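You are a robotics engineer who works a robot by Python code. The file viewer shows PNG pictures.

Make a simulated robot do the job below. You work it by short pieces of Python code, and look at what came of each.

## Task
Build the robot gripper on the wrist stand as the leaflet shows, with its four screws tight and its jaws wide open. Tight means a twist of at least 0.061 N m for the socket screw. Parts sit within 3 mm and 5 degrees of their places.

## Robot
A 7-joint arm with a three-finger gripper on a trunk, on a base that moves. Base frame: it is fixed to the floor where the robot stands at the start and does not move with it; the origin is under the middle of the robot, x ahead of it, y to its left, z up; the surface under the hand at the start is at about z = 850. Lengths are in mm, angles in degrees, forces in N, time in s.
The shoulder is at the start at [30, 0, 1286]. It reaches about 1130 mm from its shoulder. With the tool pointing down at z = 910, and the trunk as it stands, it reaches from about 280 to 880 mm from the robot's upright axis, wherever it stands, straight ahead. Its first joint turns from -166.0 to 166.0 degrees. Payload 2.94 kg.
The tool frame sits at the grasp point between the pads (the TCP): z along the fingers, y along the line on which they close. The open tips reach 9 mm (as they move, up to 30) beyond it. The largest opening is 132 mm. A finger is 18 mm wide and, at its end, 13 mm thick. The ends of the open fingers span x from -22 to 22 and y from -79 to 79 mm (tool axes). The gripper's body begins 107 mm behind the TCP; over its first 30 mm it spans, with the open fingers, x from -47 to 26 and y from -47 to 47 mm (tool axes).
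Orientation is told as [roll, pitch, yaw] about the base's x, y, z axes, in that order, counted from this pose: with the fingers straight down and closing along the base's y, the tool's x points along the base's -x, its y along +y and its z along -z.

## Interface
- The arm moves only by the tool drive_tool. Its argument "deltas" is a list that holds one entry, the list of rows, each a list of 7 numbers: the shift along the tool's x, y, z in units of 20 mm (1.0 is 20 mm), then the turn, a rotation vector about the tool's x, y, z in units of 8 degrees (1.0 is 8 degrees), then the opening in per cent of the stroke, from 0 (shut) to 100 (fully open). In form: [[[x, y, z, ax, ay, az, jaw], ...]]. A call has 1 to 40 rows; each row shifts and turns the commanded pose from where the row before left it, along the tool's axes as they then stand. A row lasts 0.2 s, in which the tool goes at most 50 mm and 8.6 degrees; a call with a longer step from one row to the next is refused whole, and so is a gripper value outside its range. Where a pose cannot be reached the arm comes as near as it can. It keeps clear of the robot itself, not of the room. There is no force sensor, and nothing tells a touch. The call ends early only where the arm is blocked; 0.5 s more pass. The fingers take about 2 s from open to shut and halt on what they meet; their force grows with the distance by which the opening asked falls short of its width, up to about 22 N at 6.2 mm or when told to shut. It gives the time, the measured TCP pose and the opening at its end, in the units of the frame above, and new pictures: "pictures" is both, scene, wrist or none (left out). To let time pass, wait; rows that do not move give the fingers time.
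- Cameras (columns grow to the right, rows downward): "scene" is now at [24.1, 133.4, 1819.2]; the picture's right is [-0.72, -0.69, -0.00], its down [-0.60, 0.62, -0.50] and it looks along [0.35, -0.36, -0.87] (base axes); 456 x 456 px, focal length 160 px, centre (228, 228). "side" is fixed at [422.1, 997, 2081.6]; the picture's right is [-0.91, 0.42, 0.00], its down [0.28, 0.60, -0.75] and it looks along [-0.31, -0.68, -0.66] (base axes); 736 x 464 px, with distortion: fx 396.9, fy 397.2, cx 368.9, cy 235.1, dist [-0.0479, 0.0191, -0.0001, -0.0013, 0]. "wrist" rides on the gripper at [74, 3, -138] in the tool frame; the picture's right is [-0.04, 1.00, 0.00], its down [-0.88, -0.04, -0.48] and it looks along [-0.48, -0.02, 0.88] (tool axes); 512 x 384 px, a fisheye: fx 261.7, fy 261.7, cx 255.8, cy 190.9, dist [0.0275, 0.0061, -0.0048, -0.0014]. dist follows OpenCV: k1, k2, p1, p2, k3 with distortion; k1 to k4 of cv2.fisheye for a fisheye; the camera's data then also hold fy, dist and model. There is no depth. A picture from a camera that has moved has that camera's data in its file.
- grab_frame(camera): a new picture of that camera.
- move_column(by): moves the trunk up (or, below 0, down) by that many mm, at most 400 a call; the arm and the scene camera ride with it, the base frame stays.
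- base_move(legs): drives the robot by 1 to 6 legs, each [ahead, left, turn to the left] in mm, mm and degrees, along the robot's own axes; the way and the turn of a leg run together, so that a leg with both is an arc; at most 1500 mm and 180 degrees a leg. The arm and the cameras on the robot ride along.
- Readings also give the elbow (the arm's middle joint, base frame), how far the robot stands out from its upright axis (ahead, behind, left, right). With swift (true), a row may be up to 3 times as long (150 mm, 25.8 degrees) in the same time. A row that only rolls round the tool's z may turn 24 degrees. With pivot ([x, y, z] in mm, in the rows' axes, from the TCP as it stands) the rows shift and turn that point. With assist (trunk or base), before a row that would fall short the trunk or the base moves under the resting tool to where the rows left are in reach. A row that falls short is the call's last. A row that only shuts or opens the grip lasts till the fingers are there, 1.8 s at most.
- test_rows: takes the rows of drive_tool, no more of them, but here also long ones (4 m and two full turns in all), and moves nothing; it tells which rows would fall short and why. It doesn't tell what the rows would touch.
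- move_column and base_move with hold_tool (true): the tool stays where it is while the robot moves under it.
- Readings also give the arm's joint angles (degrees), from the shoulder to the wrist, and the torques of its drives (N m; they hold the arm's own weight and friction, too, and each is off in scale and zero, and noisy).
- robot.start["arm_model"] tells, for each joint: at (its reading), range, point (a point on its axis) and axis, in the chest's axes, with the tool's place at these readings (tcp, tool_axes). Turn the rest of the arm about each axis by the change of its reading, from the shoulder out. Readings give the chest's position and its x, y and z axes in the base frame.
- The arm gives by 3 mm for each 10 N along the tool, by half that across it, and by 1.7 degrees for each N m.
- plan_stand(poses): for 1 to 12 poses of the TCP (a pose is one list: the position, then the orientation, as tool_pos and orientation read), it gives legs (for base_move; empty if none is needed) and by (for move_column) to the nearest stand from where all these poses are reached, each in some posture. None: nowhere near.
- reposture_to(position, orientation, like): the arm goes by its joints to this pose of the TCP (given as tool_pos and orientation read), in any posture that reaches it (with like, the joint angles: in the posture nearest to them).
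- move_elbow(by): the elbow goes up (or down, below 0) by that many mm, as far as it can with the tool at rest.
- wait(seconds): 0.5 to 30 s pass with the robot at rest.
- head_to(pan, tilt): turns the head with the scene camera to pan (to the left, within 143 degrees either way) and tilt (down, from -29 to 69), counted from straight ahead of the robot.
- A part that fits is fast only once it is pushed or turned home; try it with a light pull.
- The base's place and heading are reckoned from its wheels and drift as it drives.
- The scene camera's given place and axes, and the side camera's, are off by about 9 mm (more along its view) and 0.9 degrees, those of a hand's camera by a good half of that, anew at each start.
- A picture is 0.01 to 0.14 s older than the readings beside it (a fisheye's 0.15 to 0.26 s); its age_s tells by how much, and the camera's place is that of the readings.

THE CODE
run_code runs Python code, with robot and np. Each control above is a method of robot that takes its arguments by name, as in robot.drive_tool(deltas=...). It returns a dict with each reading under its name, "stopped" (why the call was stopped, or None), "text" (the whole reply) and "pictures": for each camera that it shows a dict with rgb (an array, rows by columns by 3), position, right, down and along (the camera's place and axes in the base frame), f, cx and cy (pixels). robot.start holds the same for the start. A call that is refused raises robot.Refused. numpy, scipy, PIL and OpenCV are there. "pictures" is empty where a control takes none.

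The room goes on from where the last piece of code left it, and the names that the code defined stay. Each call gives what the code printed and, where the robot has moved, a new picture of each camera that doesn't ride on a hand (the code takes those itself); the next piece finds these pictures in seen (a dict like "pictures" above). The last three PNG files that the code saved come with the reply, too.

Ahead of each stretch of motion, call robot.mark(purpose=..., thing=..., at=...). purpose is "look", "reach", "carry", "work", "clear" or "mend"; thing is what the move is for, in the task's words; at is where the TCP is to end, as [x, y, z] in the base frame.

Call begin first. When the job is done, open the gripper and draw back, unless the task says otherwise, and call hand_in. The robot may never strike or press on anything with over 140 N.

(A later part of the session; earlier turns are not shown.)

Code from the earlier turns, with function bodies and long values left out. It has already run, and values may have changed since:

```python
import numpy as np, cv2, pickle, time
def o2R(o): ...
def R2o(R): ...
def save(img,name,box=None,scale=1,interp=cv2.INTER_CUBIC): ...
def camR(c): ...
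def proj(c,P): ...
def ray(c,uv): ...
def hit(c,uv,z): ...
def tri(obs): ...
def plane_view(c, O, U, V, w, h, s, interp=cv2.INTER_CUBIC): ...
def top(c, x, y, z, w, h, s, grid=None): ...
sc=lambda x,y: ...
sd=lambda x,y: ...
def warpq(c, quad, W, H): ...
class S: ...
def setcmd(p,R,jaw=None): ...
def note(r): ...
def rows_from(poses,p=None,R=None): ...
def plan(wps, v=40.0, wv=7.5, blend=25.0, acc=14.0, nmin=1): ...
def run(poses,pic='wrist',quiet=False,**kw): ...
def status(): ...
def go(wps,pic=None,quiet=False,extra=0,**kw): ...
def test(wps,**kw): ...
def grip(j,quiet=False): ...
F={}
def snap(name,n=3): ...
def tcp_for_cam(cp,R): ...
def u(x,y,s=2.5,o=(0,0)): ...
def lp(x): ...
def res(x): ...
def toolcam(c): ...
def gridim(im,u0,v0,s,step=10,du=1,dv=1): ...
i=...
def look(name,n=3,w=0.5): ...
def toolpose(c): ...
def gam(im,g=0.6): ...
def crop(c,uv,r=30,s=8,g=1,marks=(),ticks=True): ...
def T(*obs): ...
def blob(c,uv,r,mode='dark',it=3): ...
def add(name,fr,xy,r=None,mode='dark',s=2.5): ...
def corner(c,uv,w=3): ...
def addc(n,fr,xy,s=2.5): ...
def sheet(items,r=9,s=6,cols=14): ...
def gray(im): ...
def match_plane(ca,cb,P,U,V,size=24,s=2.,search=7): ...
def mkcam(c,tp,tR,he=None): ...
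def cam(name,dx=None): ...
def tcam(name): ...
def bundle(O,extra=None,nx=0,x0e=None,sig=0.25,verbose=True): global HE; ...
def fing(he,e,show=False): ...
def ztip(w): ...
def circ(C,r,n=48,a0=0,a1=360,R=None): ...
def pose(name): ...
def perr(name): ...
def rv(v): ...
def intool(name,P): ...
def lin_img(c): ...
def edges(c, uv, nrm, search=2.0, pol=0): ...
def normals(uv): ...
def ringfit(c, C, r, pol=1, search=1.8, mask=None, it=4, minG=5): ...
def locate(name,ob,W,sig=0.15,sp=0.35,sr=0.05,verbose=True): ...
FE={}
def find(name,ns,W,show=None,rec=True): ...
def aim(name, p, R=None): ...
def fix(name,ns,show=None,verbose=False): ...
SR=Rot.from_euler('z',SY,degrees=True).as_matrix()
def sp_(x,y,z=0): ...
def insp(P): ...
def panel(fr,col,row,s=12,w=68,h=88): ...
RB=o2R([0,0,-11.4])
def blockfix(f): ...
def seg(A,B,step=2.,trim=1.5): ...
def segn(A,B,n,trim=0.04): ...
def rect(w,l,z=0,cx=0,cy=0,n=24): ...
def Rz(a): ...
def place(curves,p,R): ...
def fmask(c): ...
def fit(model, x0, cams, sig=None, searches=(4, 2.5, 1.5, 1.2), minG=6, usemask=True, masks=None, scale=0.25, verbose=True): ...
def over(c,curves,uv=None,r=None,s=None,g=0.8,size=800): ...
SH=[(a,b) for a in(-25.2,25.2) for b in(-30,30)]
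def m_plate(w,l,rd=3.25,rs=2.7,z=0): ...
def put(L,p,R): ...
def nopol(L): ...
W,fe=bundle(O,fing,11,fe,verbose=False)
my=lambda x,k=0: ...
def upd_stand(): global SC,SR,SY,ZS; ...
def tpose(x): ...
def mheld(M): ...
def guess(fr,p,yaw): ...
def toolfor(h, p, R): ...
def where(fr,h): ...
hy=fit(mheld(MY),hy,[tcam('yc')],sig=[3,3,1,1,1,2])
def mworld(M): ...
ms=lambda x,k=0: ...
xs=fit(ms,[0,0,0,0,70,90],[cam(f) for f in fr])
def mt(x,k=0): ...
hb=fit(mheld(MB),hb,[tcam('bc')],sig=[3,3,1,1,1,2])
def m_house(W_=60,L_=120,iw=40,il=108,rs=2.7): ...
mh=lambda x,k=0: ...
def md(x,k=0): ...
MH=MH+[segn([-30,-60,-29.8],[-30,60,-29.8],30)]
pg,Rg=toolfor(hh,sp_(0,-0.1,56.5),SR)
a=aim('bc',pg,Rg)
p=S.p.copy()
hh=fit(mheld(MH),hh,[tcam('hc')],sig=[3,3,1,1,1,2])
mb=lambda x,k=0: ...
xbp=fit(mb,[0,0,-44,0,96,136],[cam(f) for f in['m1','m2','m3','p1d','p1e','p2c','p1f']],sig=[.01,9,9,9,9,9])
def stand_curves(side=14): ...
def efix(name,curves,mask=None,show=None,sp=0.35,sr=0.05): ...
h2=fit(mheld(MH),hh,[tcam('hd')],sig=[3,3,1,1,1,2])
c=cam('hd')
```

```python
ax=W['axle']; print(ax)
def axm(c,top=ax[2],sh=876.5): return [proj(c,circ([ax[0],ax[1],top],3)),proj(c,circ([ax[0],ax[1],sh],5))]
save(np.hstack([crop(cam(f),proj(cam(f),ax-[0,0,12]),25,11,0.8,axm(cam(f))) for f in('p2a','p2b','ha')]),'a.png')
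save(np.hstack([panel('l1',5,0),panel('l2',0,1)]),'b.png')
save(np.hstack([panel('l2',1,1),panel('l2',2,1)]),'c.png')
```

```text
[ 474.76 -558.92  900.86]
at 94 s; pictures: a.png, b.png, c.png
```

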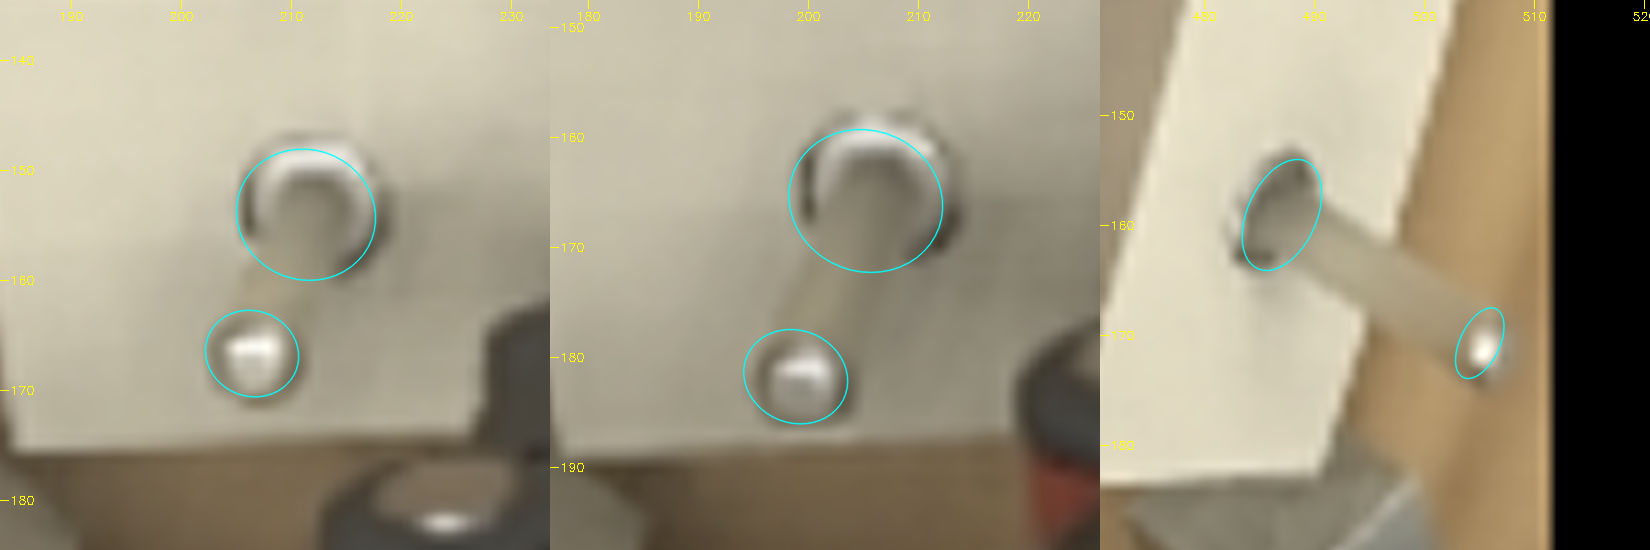

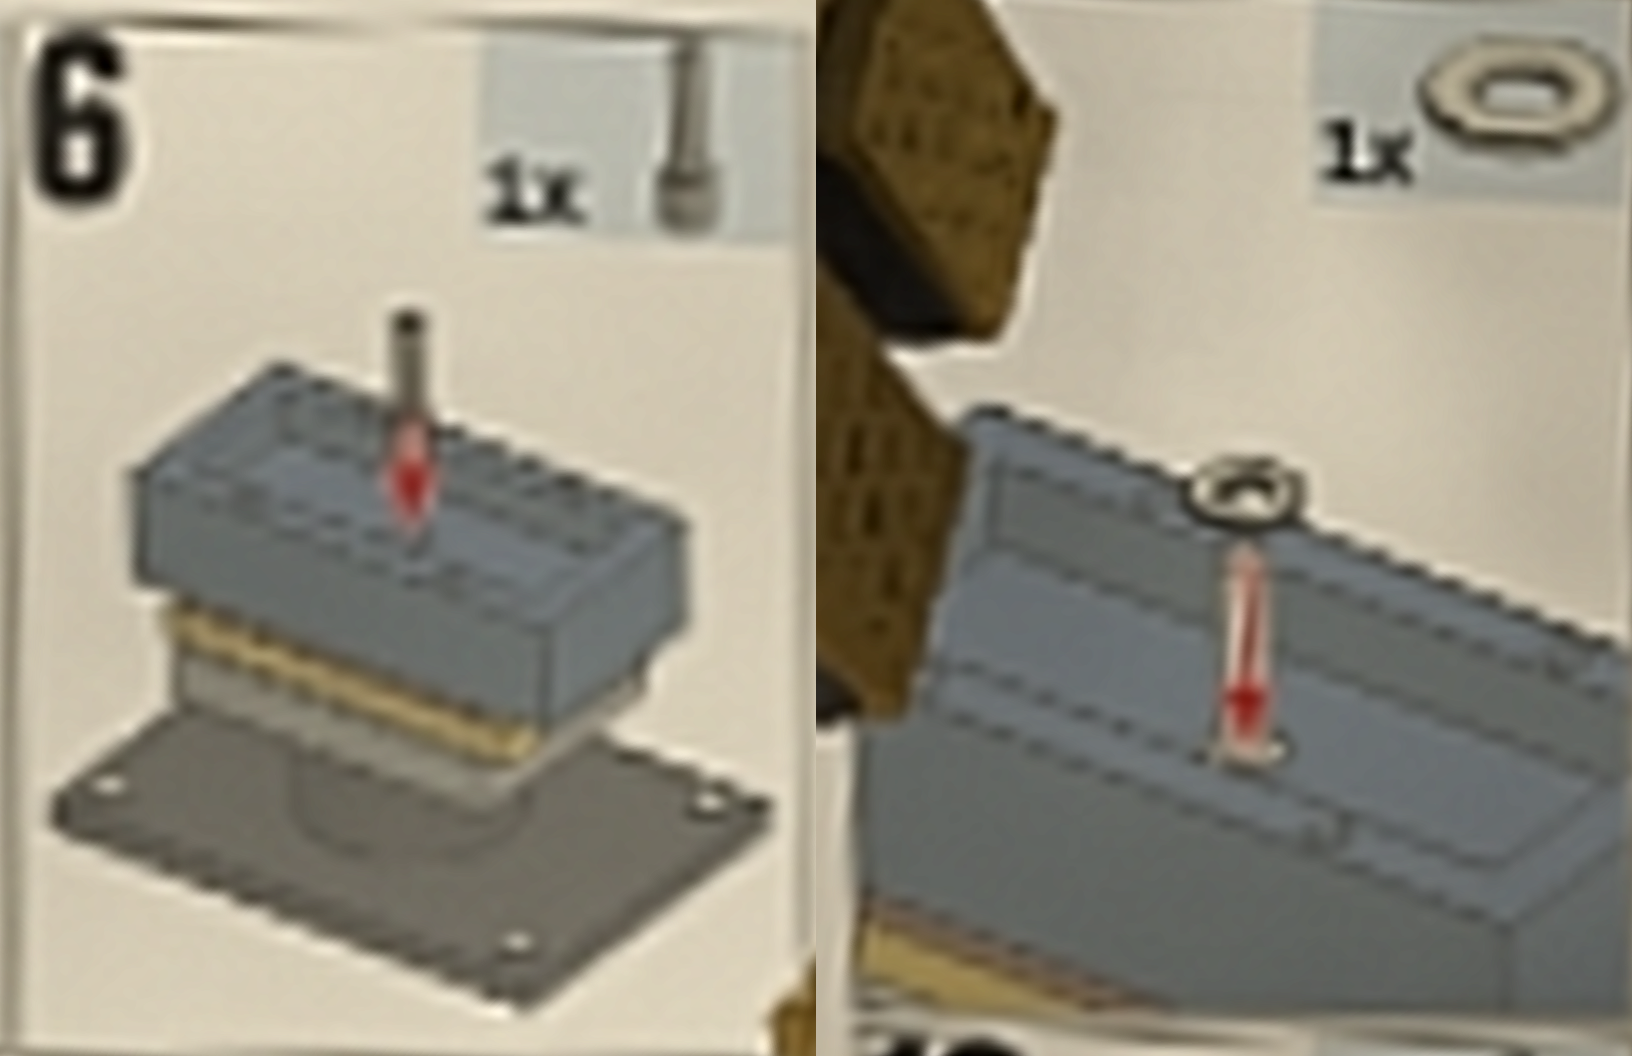

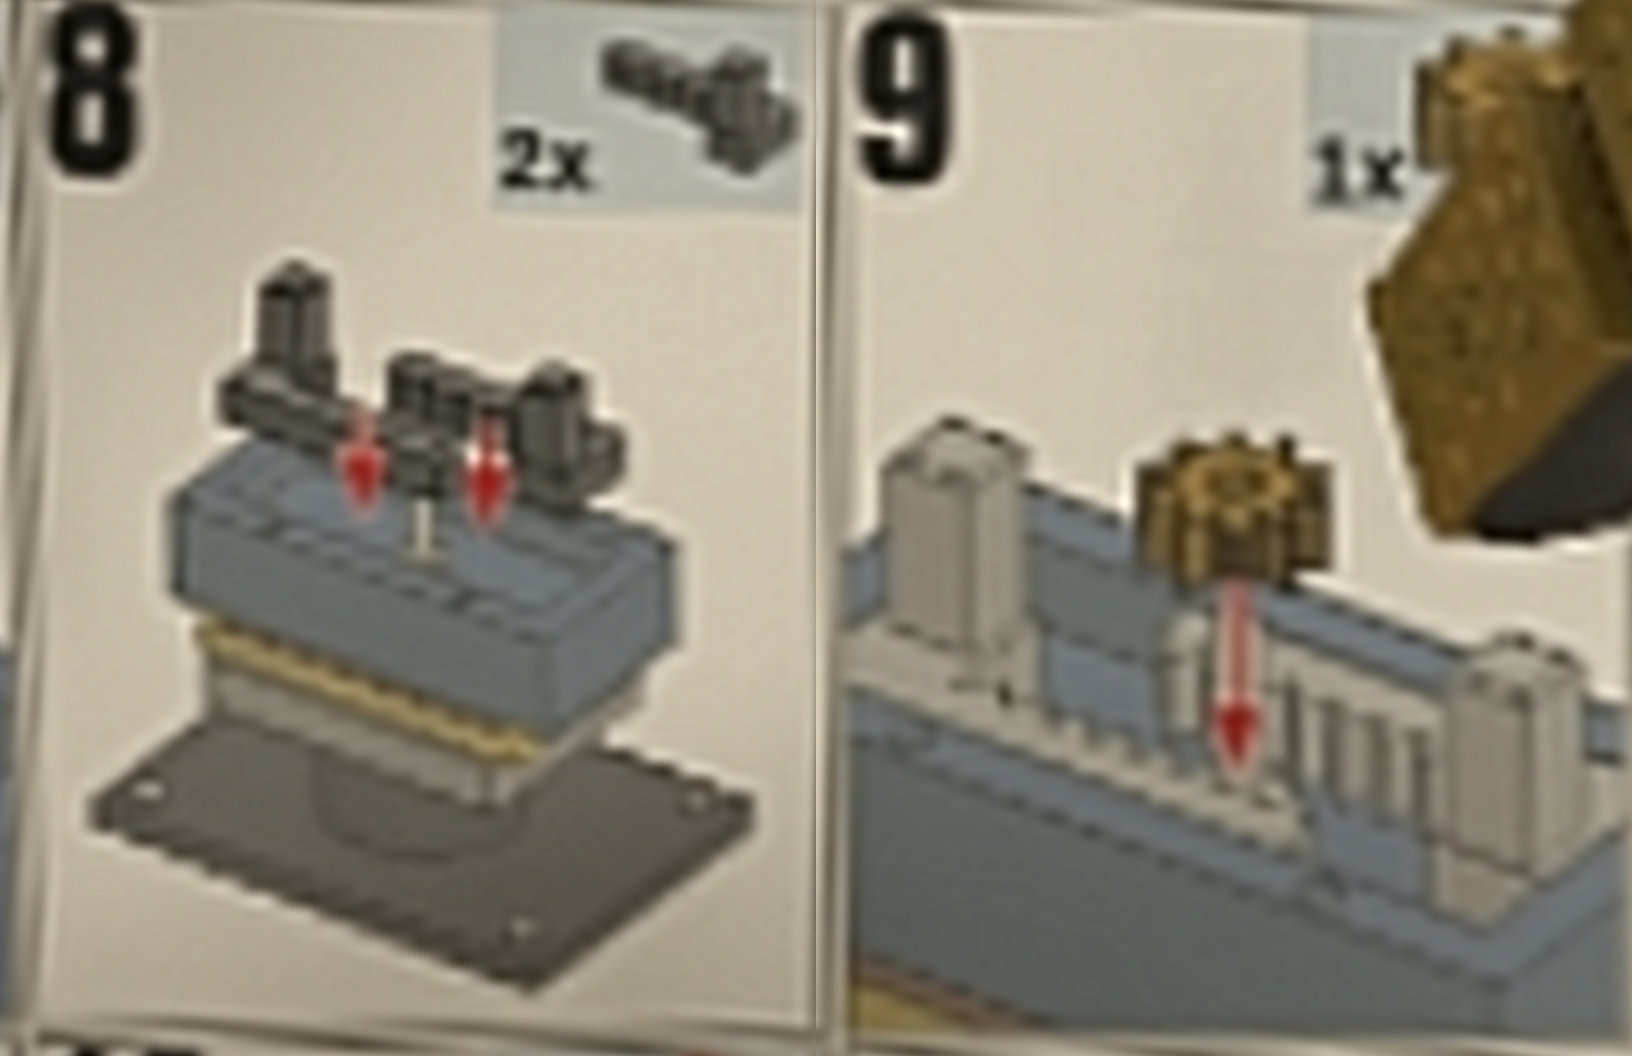

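```python
def T(*obs):
    P,e=tri([(cam(k),uv) for k,uv in obs]); return P,np.array(e).ravel()
print('finger top',T(('p1a',u(314,530)),('p1b',u(191,511,2)),('m1',u(108,543))))
ax=np.array([475.0,-558.7,902.3])
robot.mark(purpose='clear',thing='blue housing',at=list(S.mp+[0,0,50]))
p=S.p+[0,0,3]
run([(p,S.R,0),(p,S.R,100)],pic=None,quiet=True)
go([(p+[0,0,55],None)],v=20,acc=8,quiet=True)
look('he'); efix('he',stand_curves())
xH=fit(mworld(MH[:-1]),[0,0,41,0,0,0],[cam('he')],sig=[3,3,3,1,1,2])
save(over(cam('he'),mworld(MH)(xH),size=900,g=0.6),'a.png')
```

```text
finger top (array([ 507.06, -613.69,  924.85]), array([-0.35, -0.69,  0.3 , -0.07,  0.06,  0.37]))
he efix dx [ 0.26  0.33  0.01  0.02 -0.02 -0.02] pose [ 409.59 -167.95  991.52] [ -0.13   0.14 -11.43] err [-0.36  0.43  3.15] [ 0.21  0.02 -0.09]
fit [ 0.14 -0.19 41.35  0.01 -0.06 -0.01] sd [0.04 0.04 0.08 0.15 0.12 0.06] n 278 inl 0.96 med 0.12
at 97 s; pictures: scene, side, a.png
```

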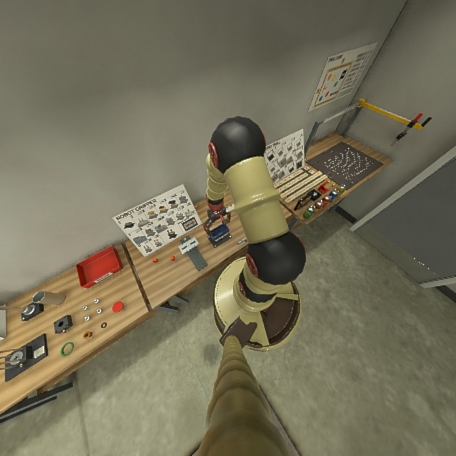

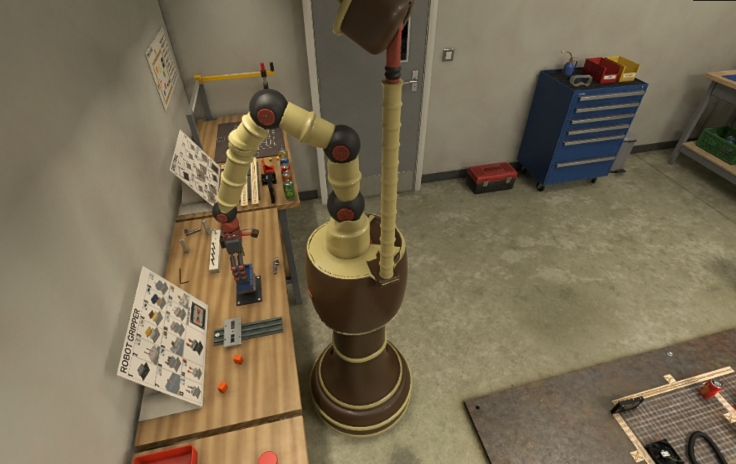

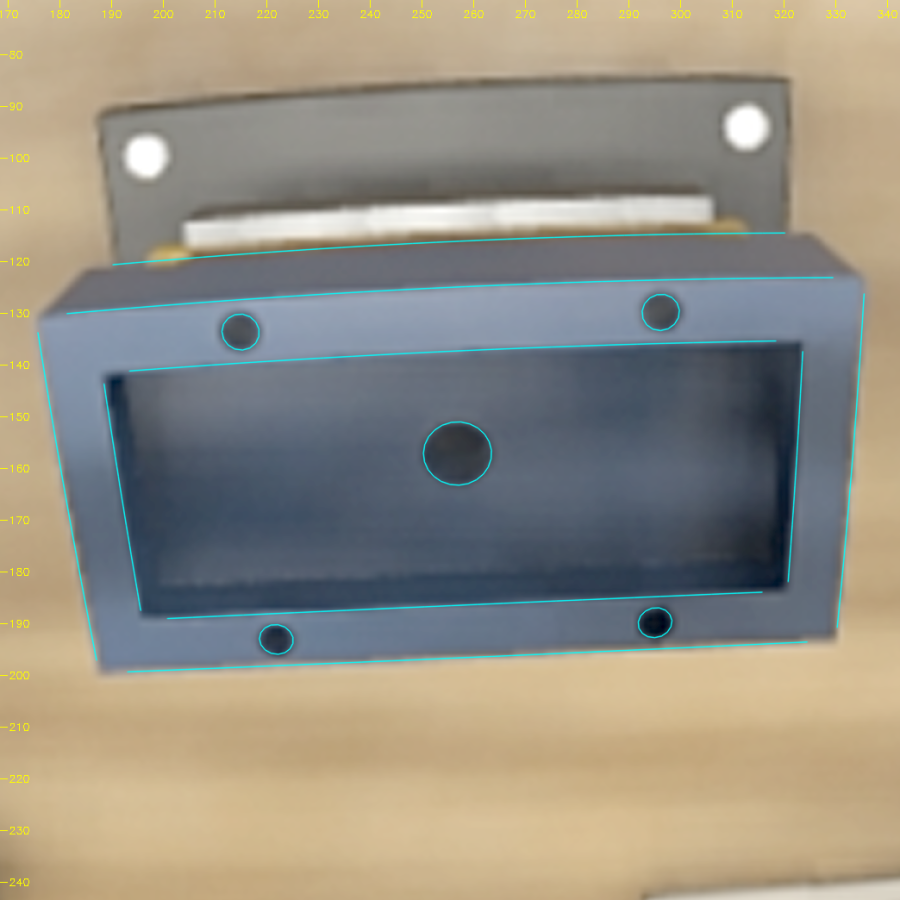

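```python
pg=ax-RB@np.array([6.5,0,0]); pg[2]=917.5
robot.mark(purpose='reach',thing='axle',at=list(pg))
a=aim('p2b',pg,RB)
go([(a[0]+[0,10,62],a[1],11),(a[0]+[0,0,20],None)],v=36,acc=9,blend=22,extra=1)
look('xa'); blockfix('xa'); print(perr('xa'),intool('xa',ax),S.w)
c=cam('xa')
save(crop(c,(256,160),30,14,0.8,[proj(c,circ(ax,3)),proj(c,circ([*ax[:2],875],5))]),'a.png'); save(c['rgb'],'b.png',None,2)
```

```text
t 101.3 pos [480.0, -561.6, 938.2] ori [-0.2, 0.1, -11.3] w 14.8 err [-2.2 -0.3  2.4] [-0.23 -0.07  0.03] 
  q [51.3, 44.0, 30.3, 58.6, -0.2, 46.7, -39.9] tq [0.02, -38.28, -24.29, -12.48, -0.01, 0.06, -0.02] chest z 1279.5
xa dx [-0.46  0.08  0.12  0.01  0.01  0.03] res {'k1': 0.1, 'k2': 0.22, 'gear': 0.02}
(array([-2.37, -0.3 ,  2.62]), array([-0.2 , -0.06,  0.08])) [ 5.18  1.99 36.17] 14.8
at 102 s; pictures: scene, side, a.png, b.png
```

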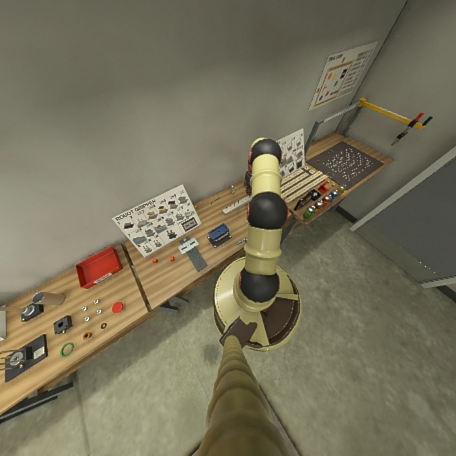

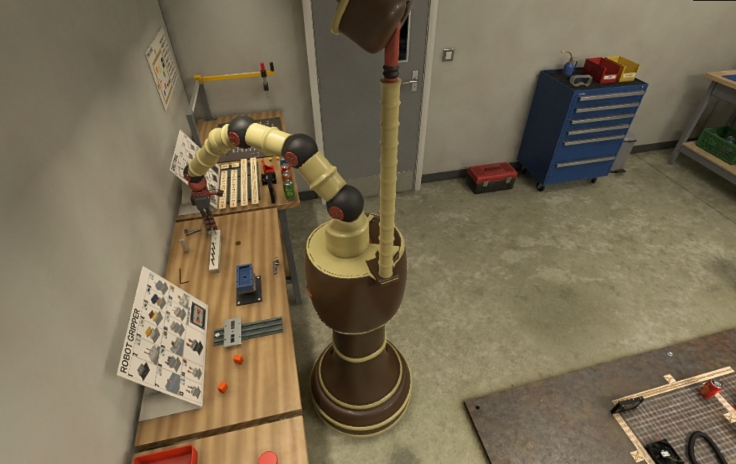

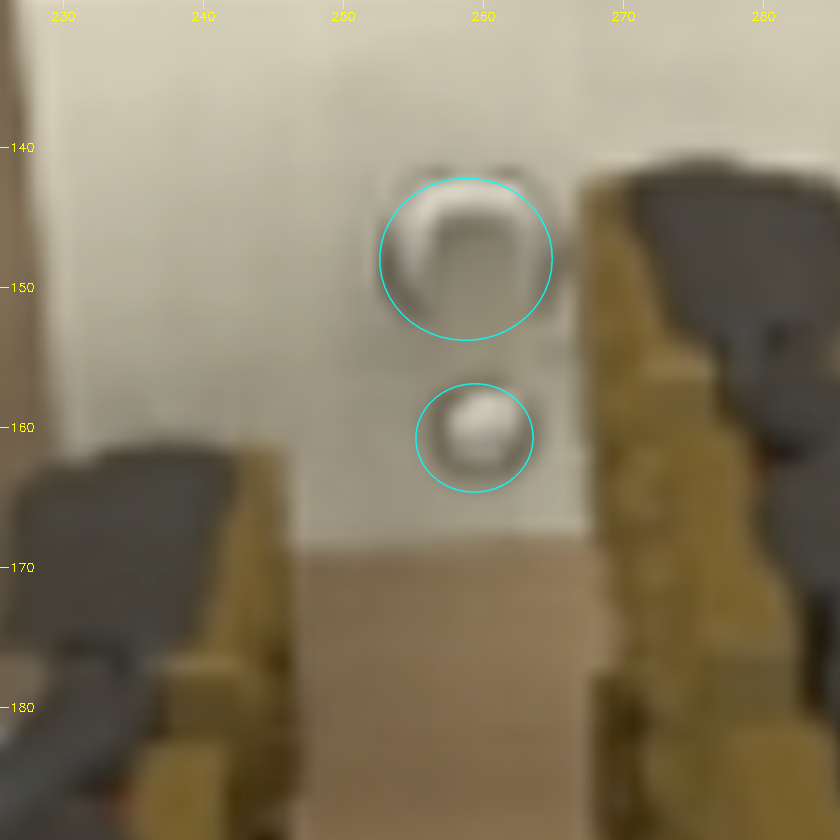

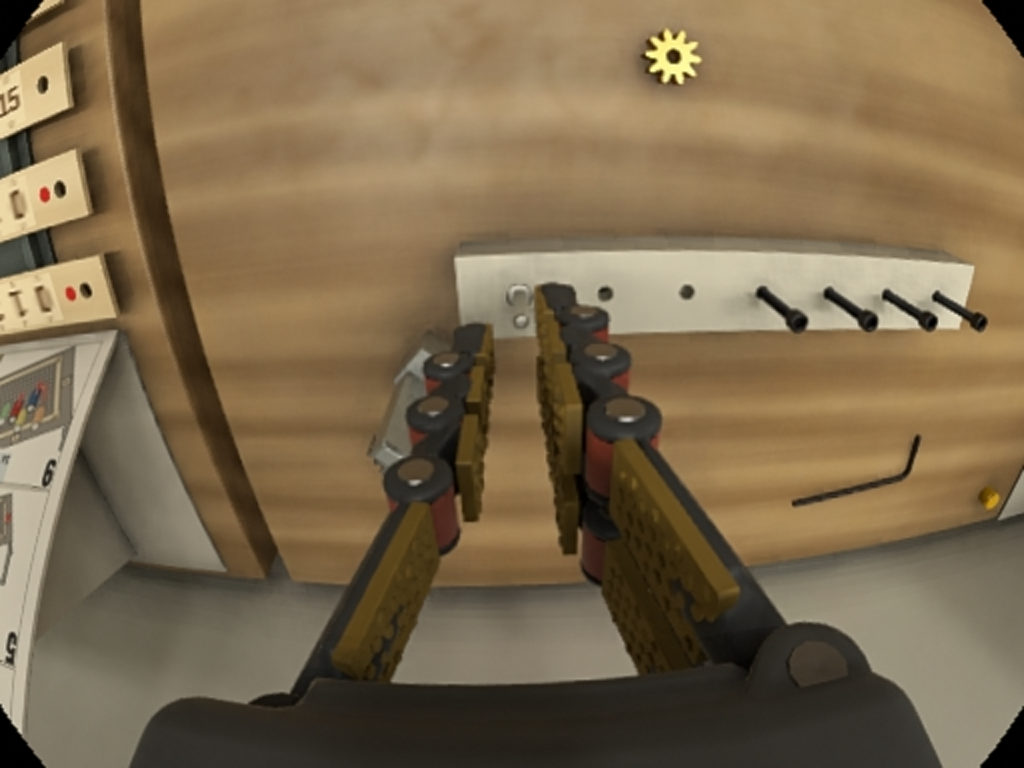

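```python
ax=hit(cam('xa'),(259.9,160.4),902.0); print(ax, hit(cam('xa'),(259.3,147.8),875))
pg=ax-RB@np.array([6.5,0.2,0]); pg[2]=917.3
a=aim('xa',pg,RB)
run(plan([(a[0]+[0,0,10],a[1]),a],v=10,acc=5)+[(a[0],a[1],11),(a[0],a[1],0)],pic=None)
look('xb'); blockfix('xb'); print(perr('xb'),intool('xb',ax),S.w)
c=cam('xb')
save(crop(c,(256,160),25,18,0.8,[proj(c,circ(ax,3)),proj(c,circ([*ax[:2],875],5))]),'a.png')
```

```text
[ 474.9 -558.3  902. ] [ 474.88 -558.24  875.  ]
t 103.8 pos [482.4, -561.0, 915.8] ori [0.3, 0.0, -11.2] w 5.9 err [-1.2 -1.5  1.1] [ 0.09 -0.12  0.28] 
  q [51.2, 46.2, 30.5, 57.5, 0.3, 45.7, -40.2] tq [-1.03, -39.54, -23.57, -11.98, 0.09, 0.17, 0.03] chest z 1279.5
xb dx [-0.28  0.76  0.05  0.02  0.01 -0.06] res {'k1': 0.26, 'k2': 0.21, 'gear': 0.32}
(array([-1.21,  0.13,  1.36]), array([ 0.04, -0.08,  0.21])) [ 7.54 -0.5  14.04] 5.9
at 104 s; pictures: scene, side, a.png
```

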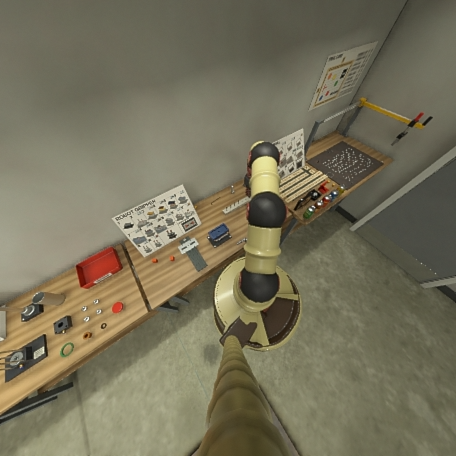

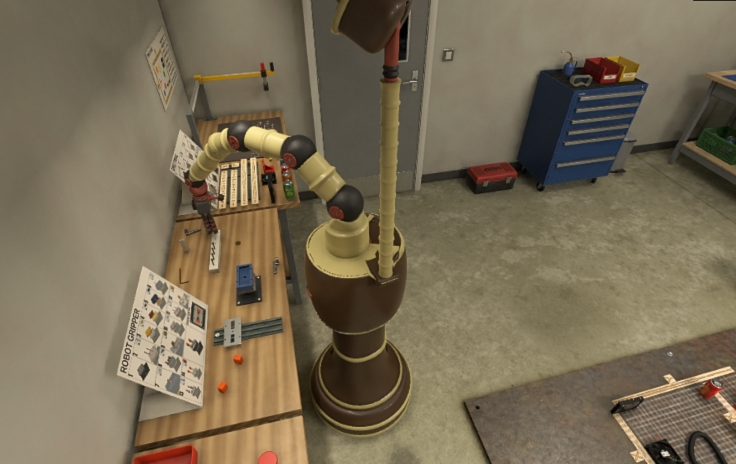

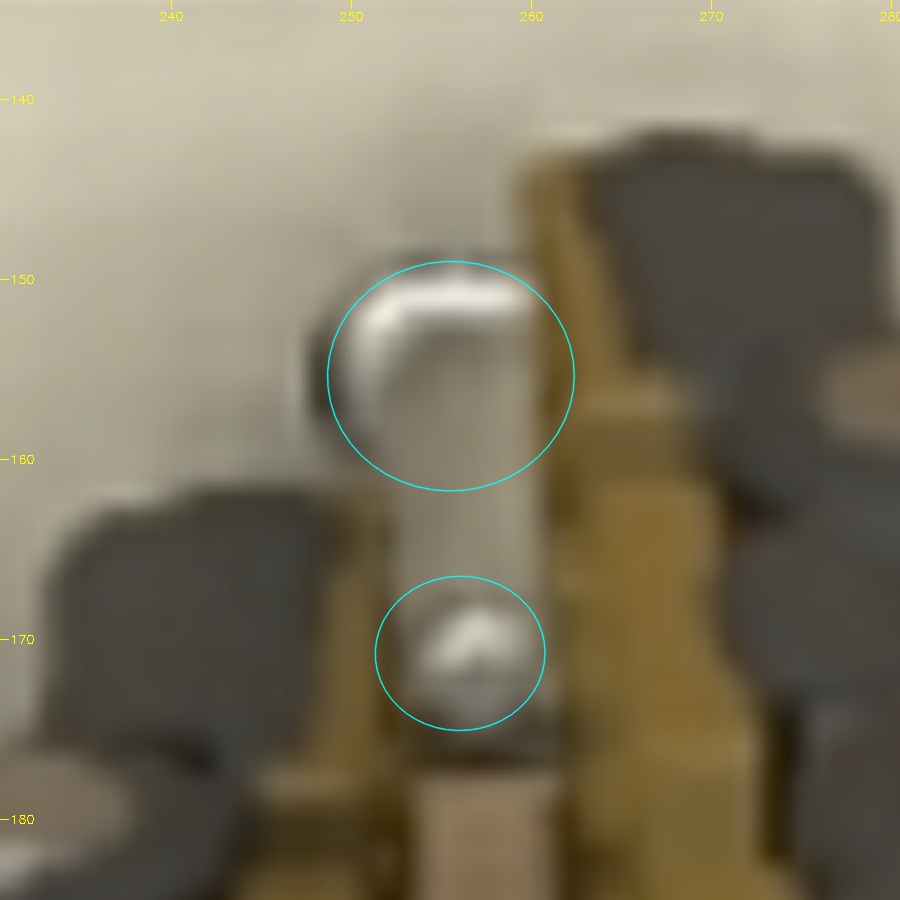

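```python
Rw=pose('xb')[1]; top3=np.array([7.45,0,14.0]); sh3=top3+Rw.T@[0,0,-27]
HC=np.array([0.1,-0.15]); ZH=41.35; ZF=29.35
def hp(x,y,z): return sp_(HC[0]+x,HC[1]+y,z)
pg=hp(0,0,ZF+16)-Rw@sh3
robot.mark(purpose='carry',thing='axle',at=list(pg-[0,0,16]))
a=aim('he',pg,Rw); p=S.p.copy()
go([(p+[0,0,22],None),(p+[-20,50,88],None),(a[0]+[0,0,24],a[1]),(a[0],None)],v=36,acc=9,blend=14,extra=1)
look('xc')
def house_curves(): return put(rect(60,120)+rect(41.1,102.3)+[circ([a,b,0],2.7,16) for a,b in SH],hp(0,0,ZH),SR)
efix('xc',stand_curves()+house_curves()); p,R=pose('xc'); print('shoulder',insp(p+R@sh3))
c=cam('xc')
save(crop(c,(256,156),25,18,0.6,[proj(c,circ(hp(0,0,ZF),5.35)),proj(tcam('xc'),circ(top3,3)),proj(tcam('xc'),circ(sh3,5))]),'a.png'); save(crop(c,(256,156),25,18,0.6),'b.png')
```

```text
t 108.8 pos [419.5, -169.8, 986.5] ori [-0.1, -0.1, -11.2] w 5.9 err [0.8 0.3 1.7] [-0.15 -0.04 -0.01] 
  q [23.8, 2.3, 47.7, 104.7, 0.0, 25.1, -12.6] tq [-0.06, -20.69, -19.02, -8.71, -0.1, -0.06, 0.17] chest z 1275.8
xc efix dx [ 0.32 -0.55 -0.48  0.02  0.01  0.  ] pose [ 419.85 -170.22  985.54] [ -0.09  -0.02 -11.25] err [ 1.14 -0.16  0.76] [-0.12  0.04 -0.07]
shoulder [ 1.71 -0.67 42.95]
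at 109 s; pictures: scene, side, a.png, b.png
```

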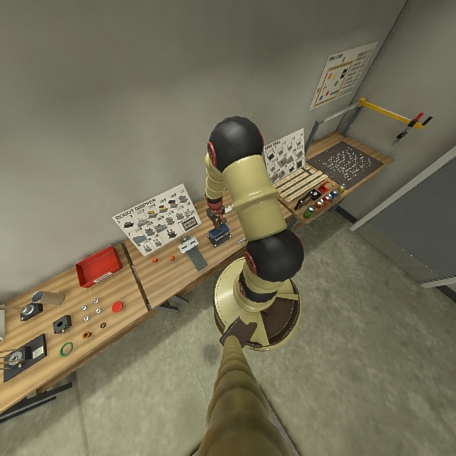

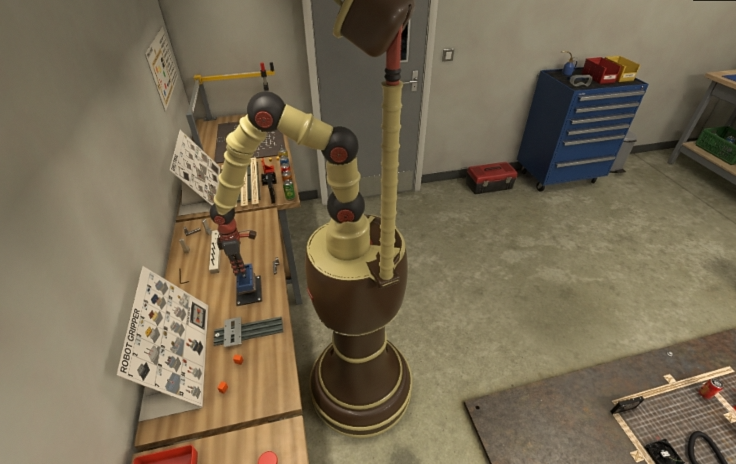

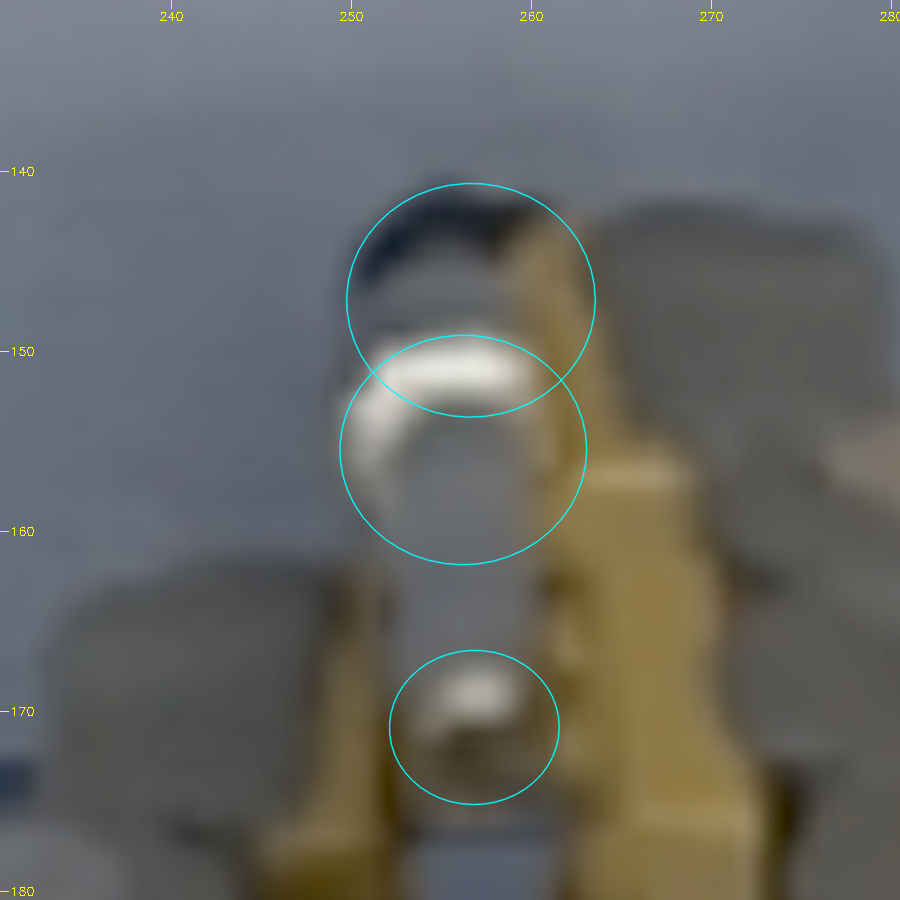

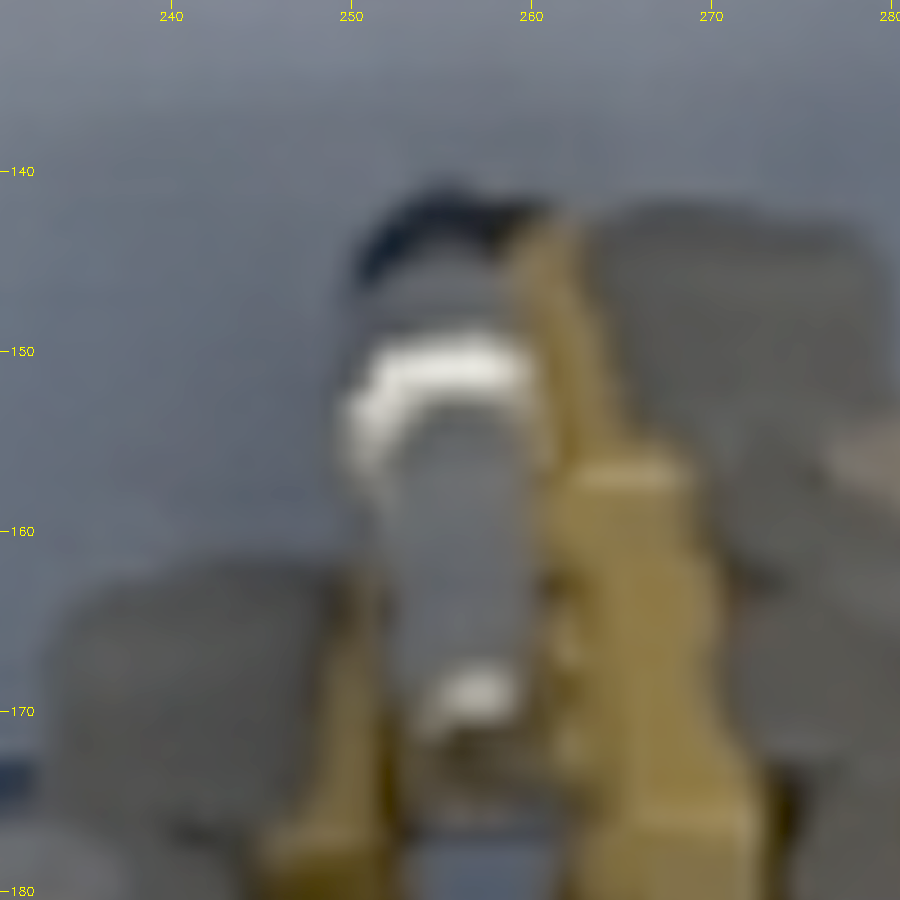

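```python
sh3=sh3+[0,-0.4,0]
go([aim('xc',hp(0,0,ZF+13.3)-Rw@sh3,Rw)]*1,v=3,acc=2,quiet=True,extra=1)
look('xd'); efix('xd',stand_curves()+house_curves()); p,R=pose('xd'); print('shoulder',insp(p+R@sh3))
e=insp(p+R@sh3)[:2]-HC
if np.linalg.norm(e)<0.8:
    go([aim('xd',hp(0,0,ZF+11.8)-Rw@sh3,Rw),aim('xd',hp(0,0,ZF-2.5)-Rw@sh3,Rw)],v=3,acc=2,blend=0,extra=1)
    look('xe'); efix('xe',stand_curves()+house_curves()); p,R=pose('xe'); print('shoulder',insp(p+R@sh3))
    c=cam('xe'); save(crop(c,(256,156),25,18,0.6,[proj(c,circ(hp(0,0,ZF),5.35)),proj(tcam('xe'),circ(top3,3))]),'a.png')
```

```text
xd efix dx [ 0.78  0.05 -0.38  0.03 -0.01  0.01] pose [ 418.06 -169.15  985.98] [  0.34  -0.26 -11.29] err [ 0.77 -0.08  1.5 ] [-0.07 -0.25 -0.08]
shoulder [-0.08 -0.07 43.35]
t 112.0 pos [417.4, -169.2, 971.8] ori [0.4, 0.2, -11.2] w 5.9 err [-0.3 -0.   3.9] [ 0.12 -0.11 -0.  ] 
  q [24.0, 3.7, 48.5, 104.2, 0.8, 23.7, -13.5] tq [0.32, -18.79, -15.88, -6.6, -0.19, 0.31, 0.17] chest z 1275.9
xe efix dx [ 0.59 -0.76 -0.12  0.03  0.03 -0.02] pose [ 417.68 -169.76  971.82] [  0.42   0.27 -11.25] err [ 0.02 -0.61  3.88] [ 0.15 -0.04 -0.05]
shoulder [-0.71 -0.7  29.26]
at 113 s; pictures: scene, side, a.png
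```

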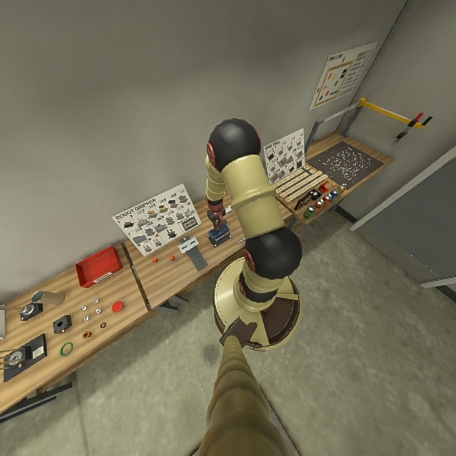

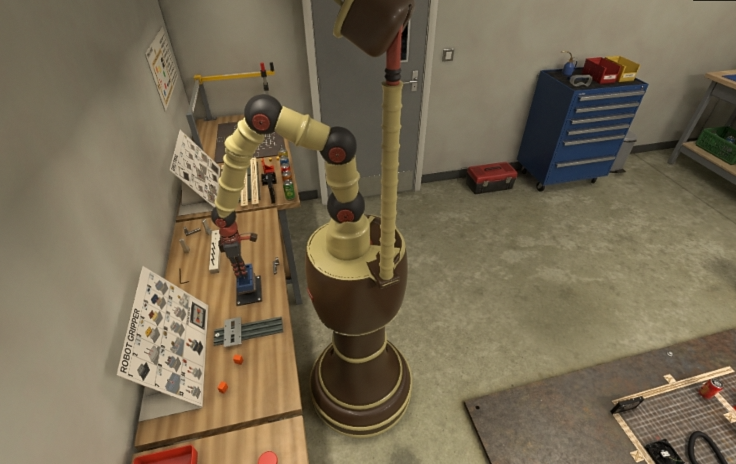

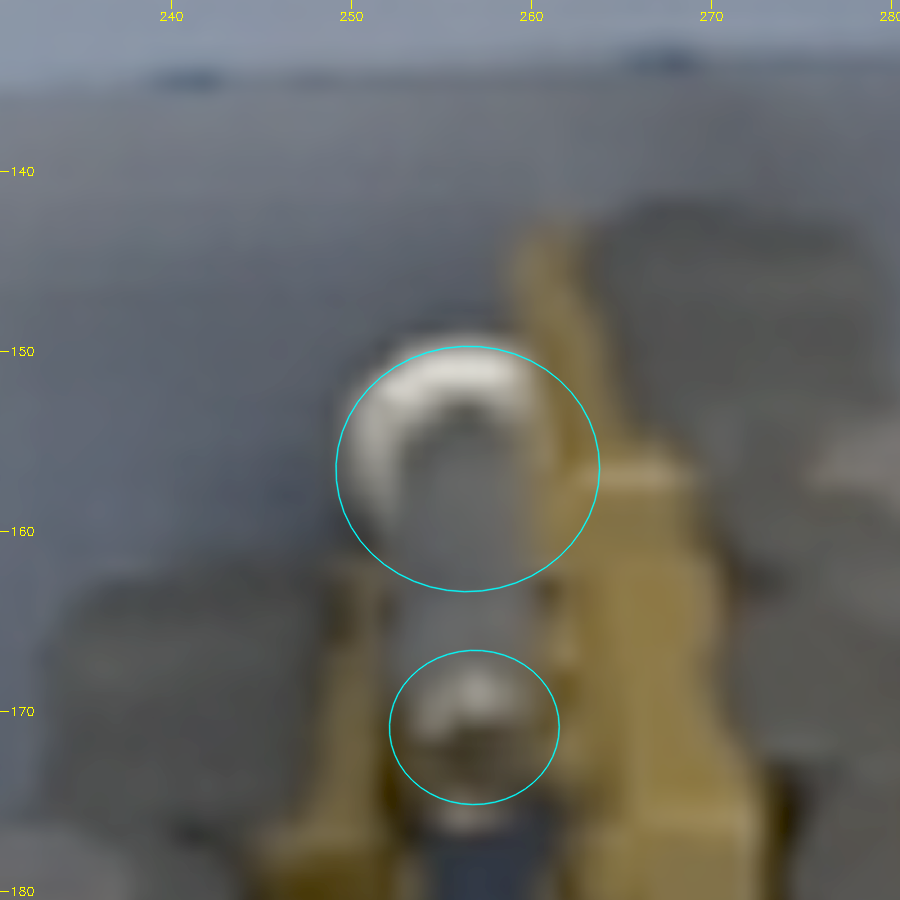

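```python
def tipm(w,sg,x0,dz=0,hw=8.9):
    z=ztip(w)+0.4+dz; h=w/2+0.27
    return [np.array([[x0+hw,sg*h,z-25],[x0+hw,sg*h,z],[x0+hw,sg*(h+13),z],[x0+hw,sg*(h+13),z-25]])]
ims=[]
for f,w in(('l1',132.1),('m2',78.7),('p1a',21.7)):
    tc=tcam(f); col=[]
    for sg,x0 in((-1,0),(1,13)):
        L=tipm(w,sg,x0); q=[proj(tc,np.vstack([segn(l[i],l[i+1],8,0) for i in range(3)])) for l in L]
        col.append(crop(tc,proj(tc,[x0+9,sg*(w/2+7),ztip(w)-6]),18,14,0.6,q))
    ims.append(np.vstack(col))
save(np.hstack(ims),'a.png')
wz=W['wash']; print(wz)
mw=lambda x,k=0:[circ(x[:3],x[3],32),circ(x[:3],x[4],20)]
xw=fit(mw,[*wz,7.1,3.3],[cam(f) for f in('m1','m2','m3','l2','p1d','ya','ba')],searches=(1.5,1.2))
def mr(x,k=0): # rails
    L=[]
    for yy in(-x[3]/2,x[3]/2,-x[4]-x[3]/2,-x[4]+x[3]/2,x[4]-x[3]/2,x[4]+x[3]/2): L.append(segn([-240,yy,0],[-20,yy,0],50) if k>1 else segn([-20,yy,0],[-8,yy,0],8))
    return put(L,np.array([xw[0],xw[1],x[1]])+Rz(x[2])@[0,x[0],0],Rz(x[2]))
xr=fit(mr,[0,862.7,-11.4,8,25],[cam(f) for f in('m2','l2','hc','yc','bb')],searches=(2,1.2))
save(np.hstack([crop(cam(f),proj(cam(f),xw[:3]),45,6,0.7,[proj(cam(f),q) for q in mw(xw)+mr(xr)]) for f in('m2','l2','m3')]),'b.png')
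```

```text
[562.91   4.67 863.98]
fit [562.86   4.65 863.9    7.19   2.92] sd [0.04 0.03 0.05 0.03 0.03] n 364 inl 1.00 med 0.11
fit [ -0.05 861.9  -11.48   7.53  23.95] sd [0.03 0.03 0.01 0.03 0.02] n 594 inl 0.93 med 0.16
at 113 s; pictures: a.png, b.png
```

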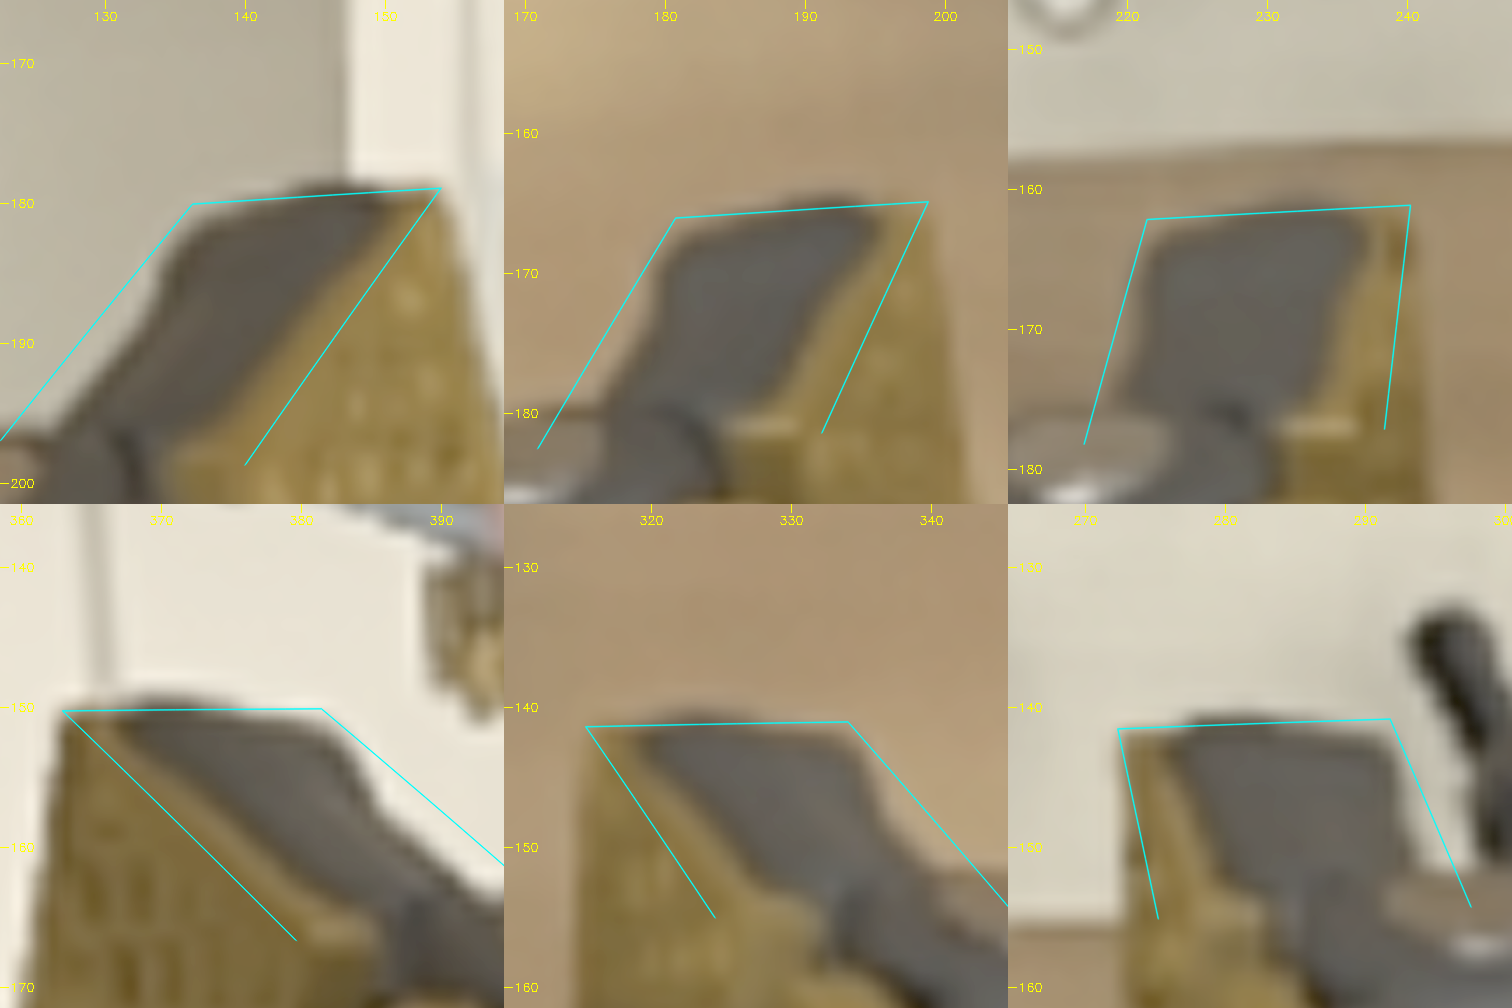

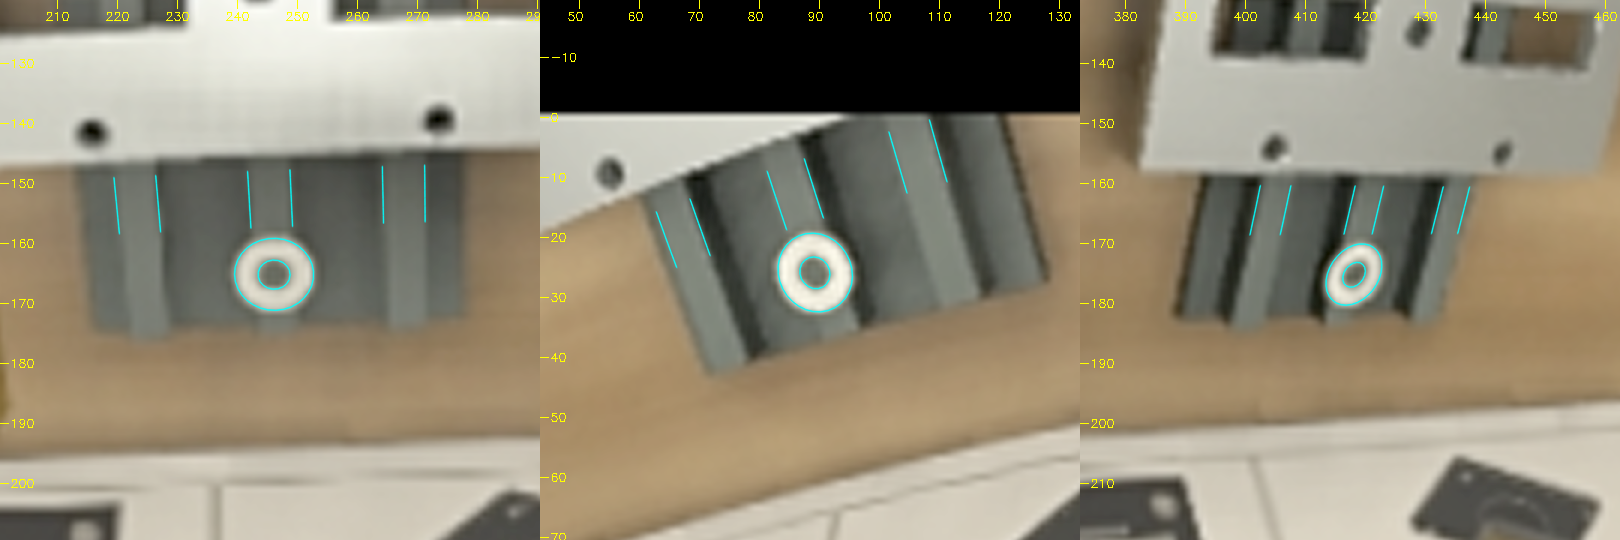

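```python
robot.mark(purpose='clear',thing='axle',at=list(S.mp+[0,0,30]))
p=S.p+[0,0,2.4]
run([(p,S.R,0),(p,S.R,14)],pic=None,quiet=True)
go([(p+[0,0,26],None)],v=14,acc=8,quiet=True)
look('xf'); efix('xf',stand_curves()+house_curves())
c=cam('xf'); save(crop(c,(256,156),25,18,0.6,[proj(c,circ(hp(0,0,ZF),5)),proj(c,circ(hp(0,0,ZF+27),3))]),'a.png')
pg=np.array([xw[0],xw[1],888.0])-RB@[0,0.6,0]
robot.mark(purpose='reach',thing='washer',at=list(pg))
a=aim('bb',pg,RB)
go([(a[0]+[-25,-25,105],a[1]),(a[0]+[0,0,50],None),(a[0]+[0,0,12],None)],v=30,acc=8,blend=25,extra=1)
look('wa'); fix('wa',['cv1','cv2','cv0','cv3','cv4','b2'])
x=fit(mw,xw,[cam('wa')],sig=[3,3,.1,.1,.3],searches=(2.5,1.5,1.2)); print(intool('wa',x[:3]),S.w)
c=cam('wa'); save(crop(c,(256,165),45,11,0.7,[proj(c,q) for q in mw(x)+mr(xr)]),'b.png')
```

```text
xf efix dx [ 1.14 -0.72  0.17  0.02  0.01  0.  ] pose [ 418.32 -169.87  997.07] [  0.34   0.32 -11.26] err [ 0.66 -0.71  0.73] [ 0.08  0.03 -0.06]
t 118.8 pos [563.1, 3.8, 898.1] ori [0.2, -0.2, -11.2] w 18.2 err [-0.2  0.3  1.1] [-0.14 -0.05  0.17] 
  q [-0.1, 23.8, 45.9, 85.5, 0.5, 24.4, 10.9] tq [0.68, -29.43, -20.39, -8.16, 0.07, 0.07, -0.04] chest z 1282.5
wa fix n 5 max res 0.21 dx [-1.22 -1.1   0.34 -0.01  0.02  0.03] pose [562.46   2.75 898.69] [  0.22  -0.16 -11.23] err [-0.83 -0.79  1.7 ] [-0.11 -0.02  0.14]
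fit [562.49   4.75 863.9    7.2    3.11] sd [0.06 0.05 0.1  0.04 0.05] n 48 inl 1.00 med 0.08
[ 0.46  1.83 34.8 ] 18.2
at 119 s; pictures: scene, side, a.png, b.png
```

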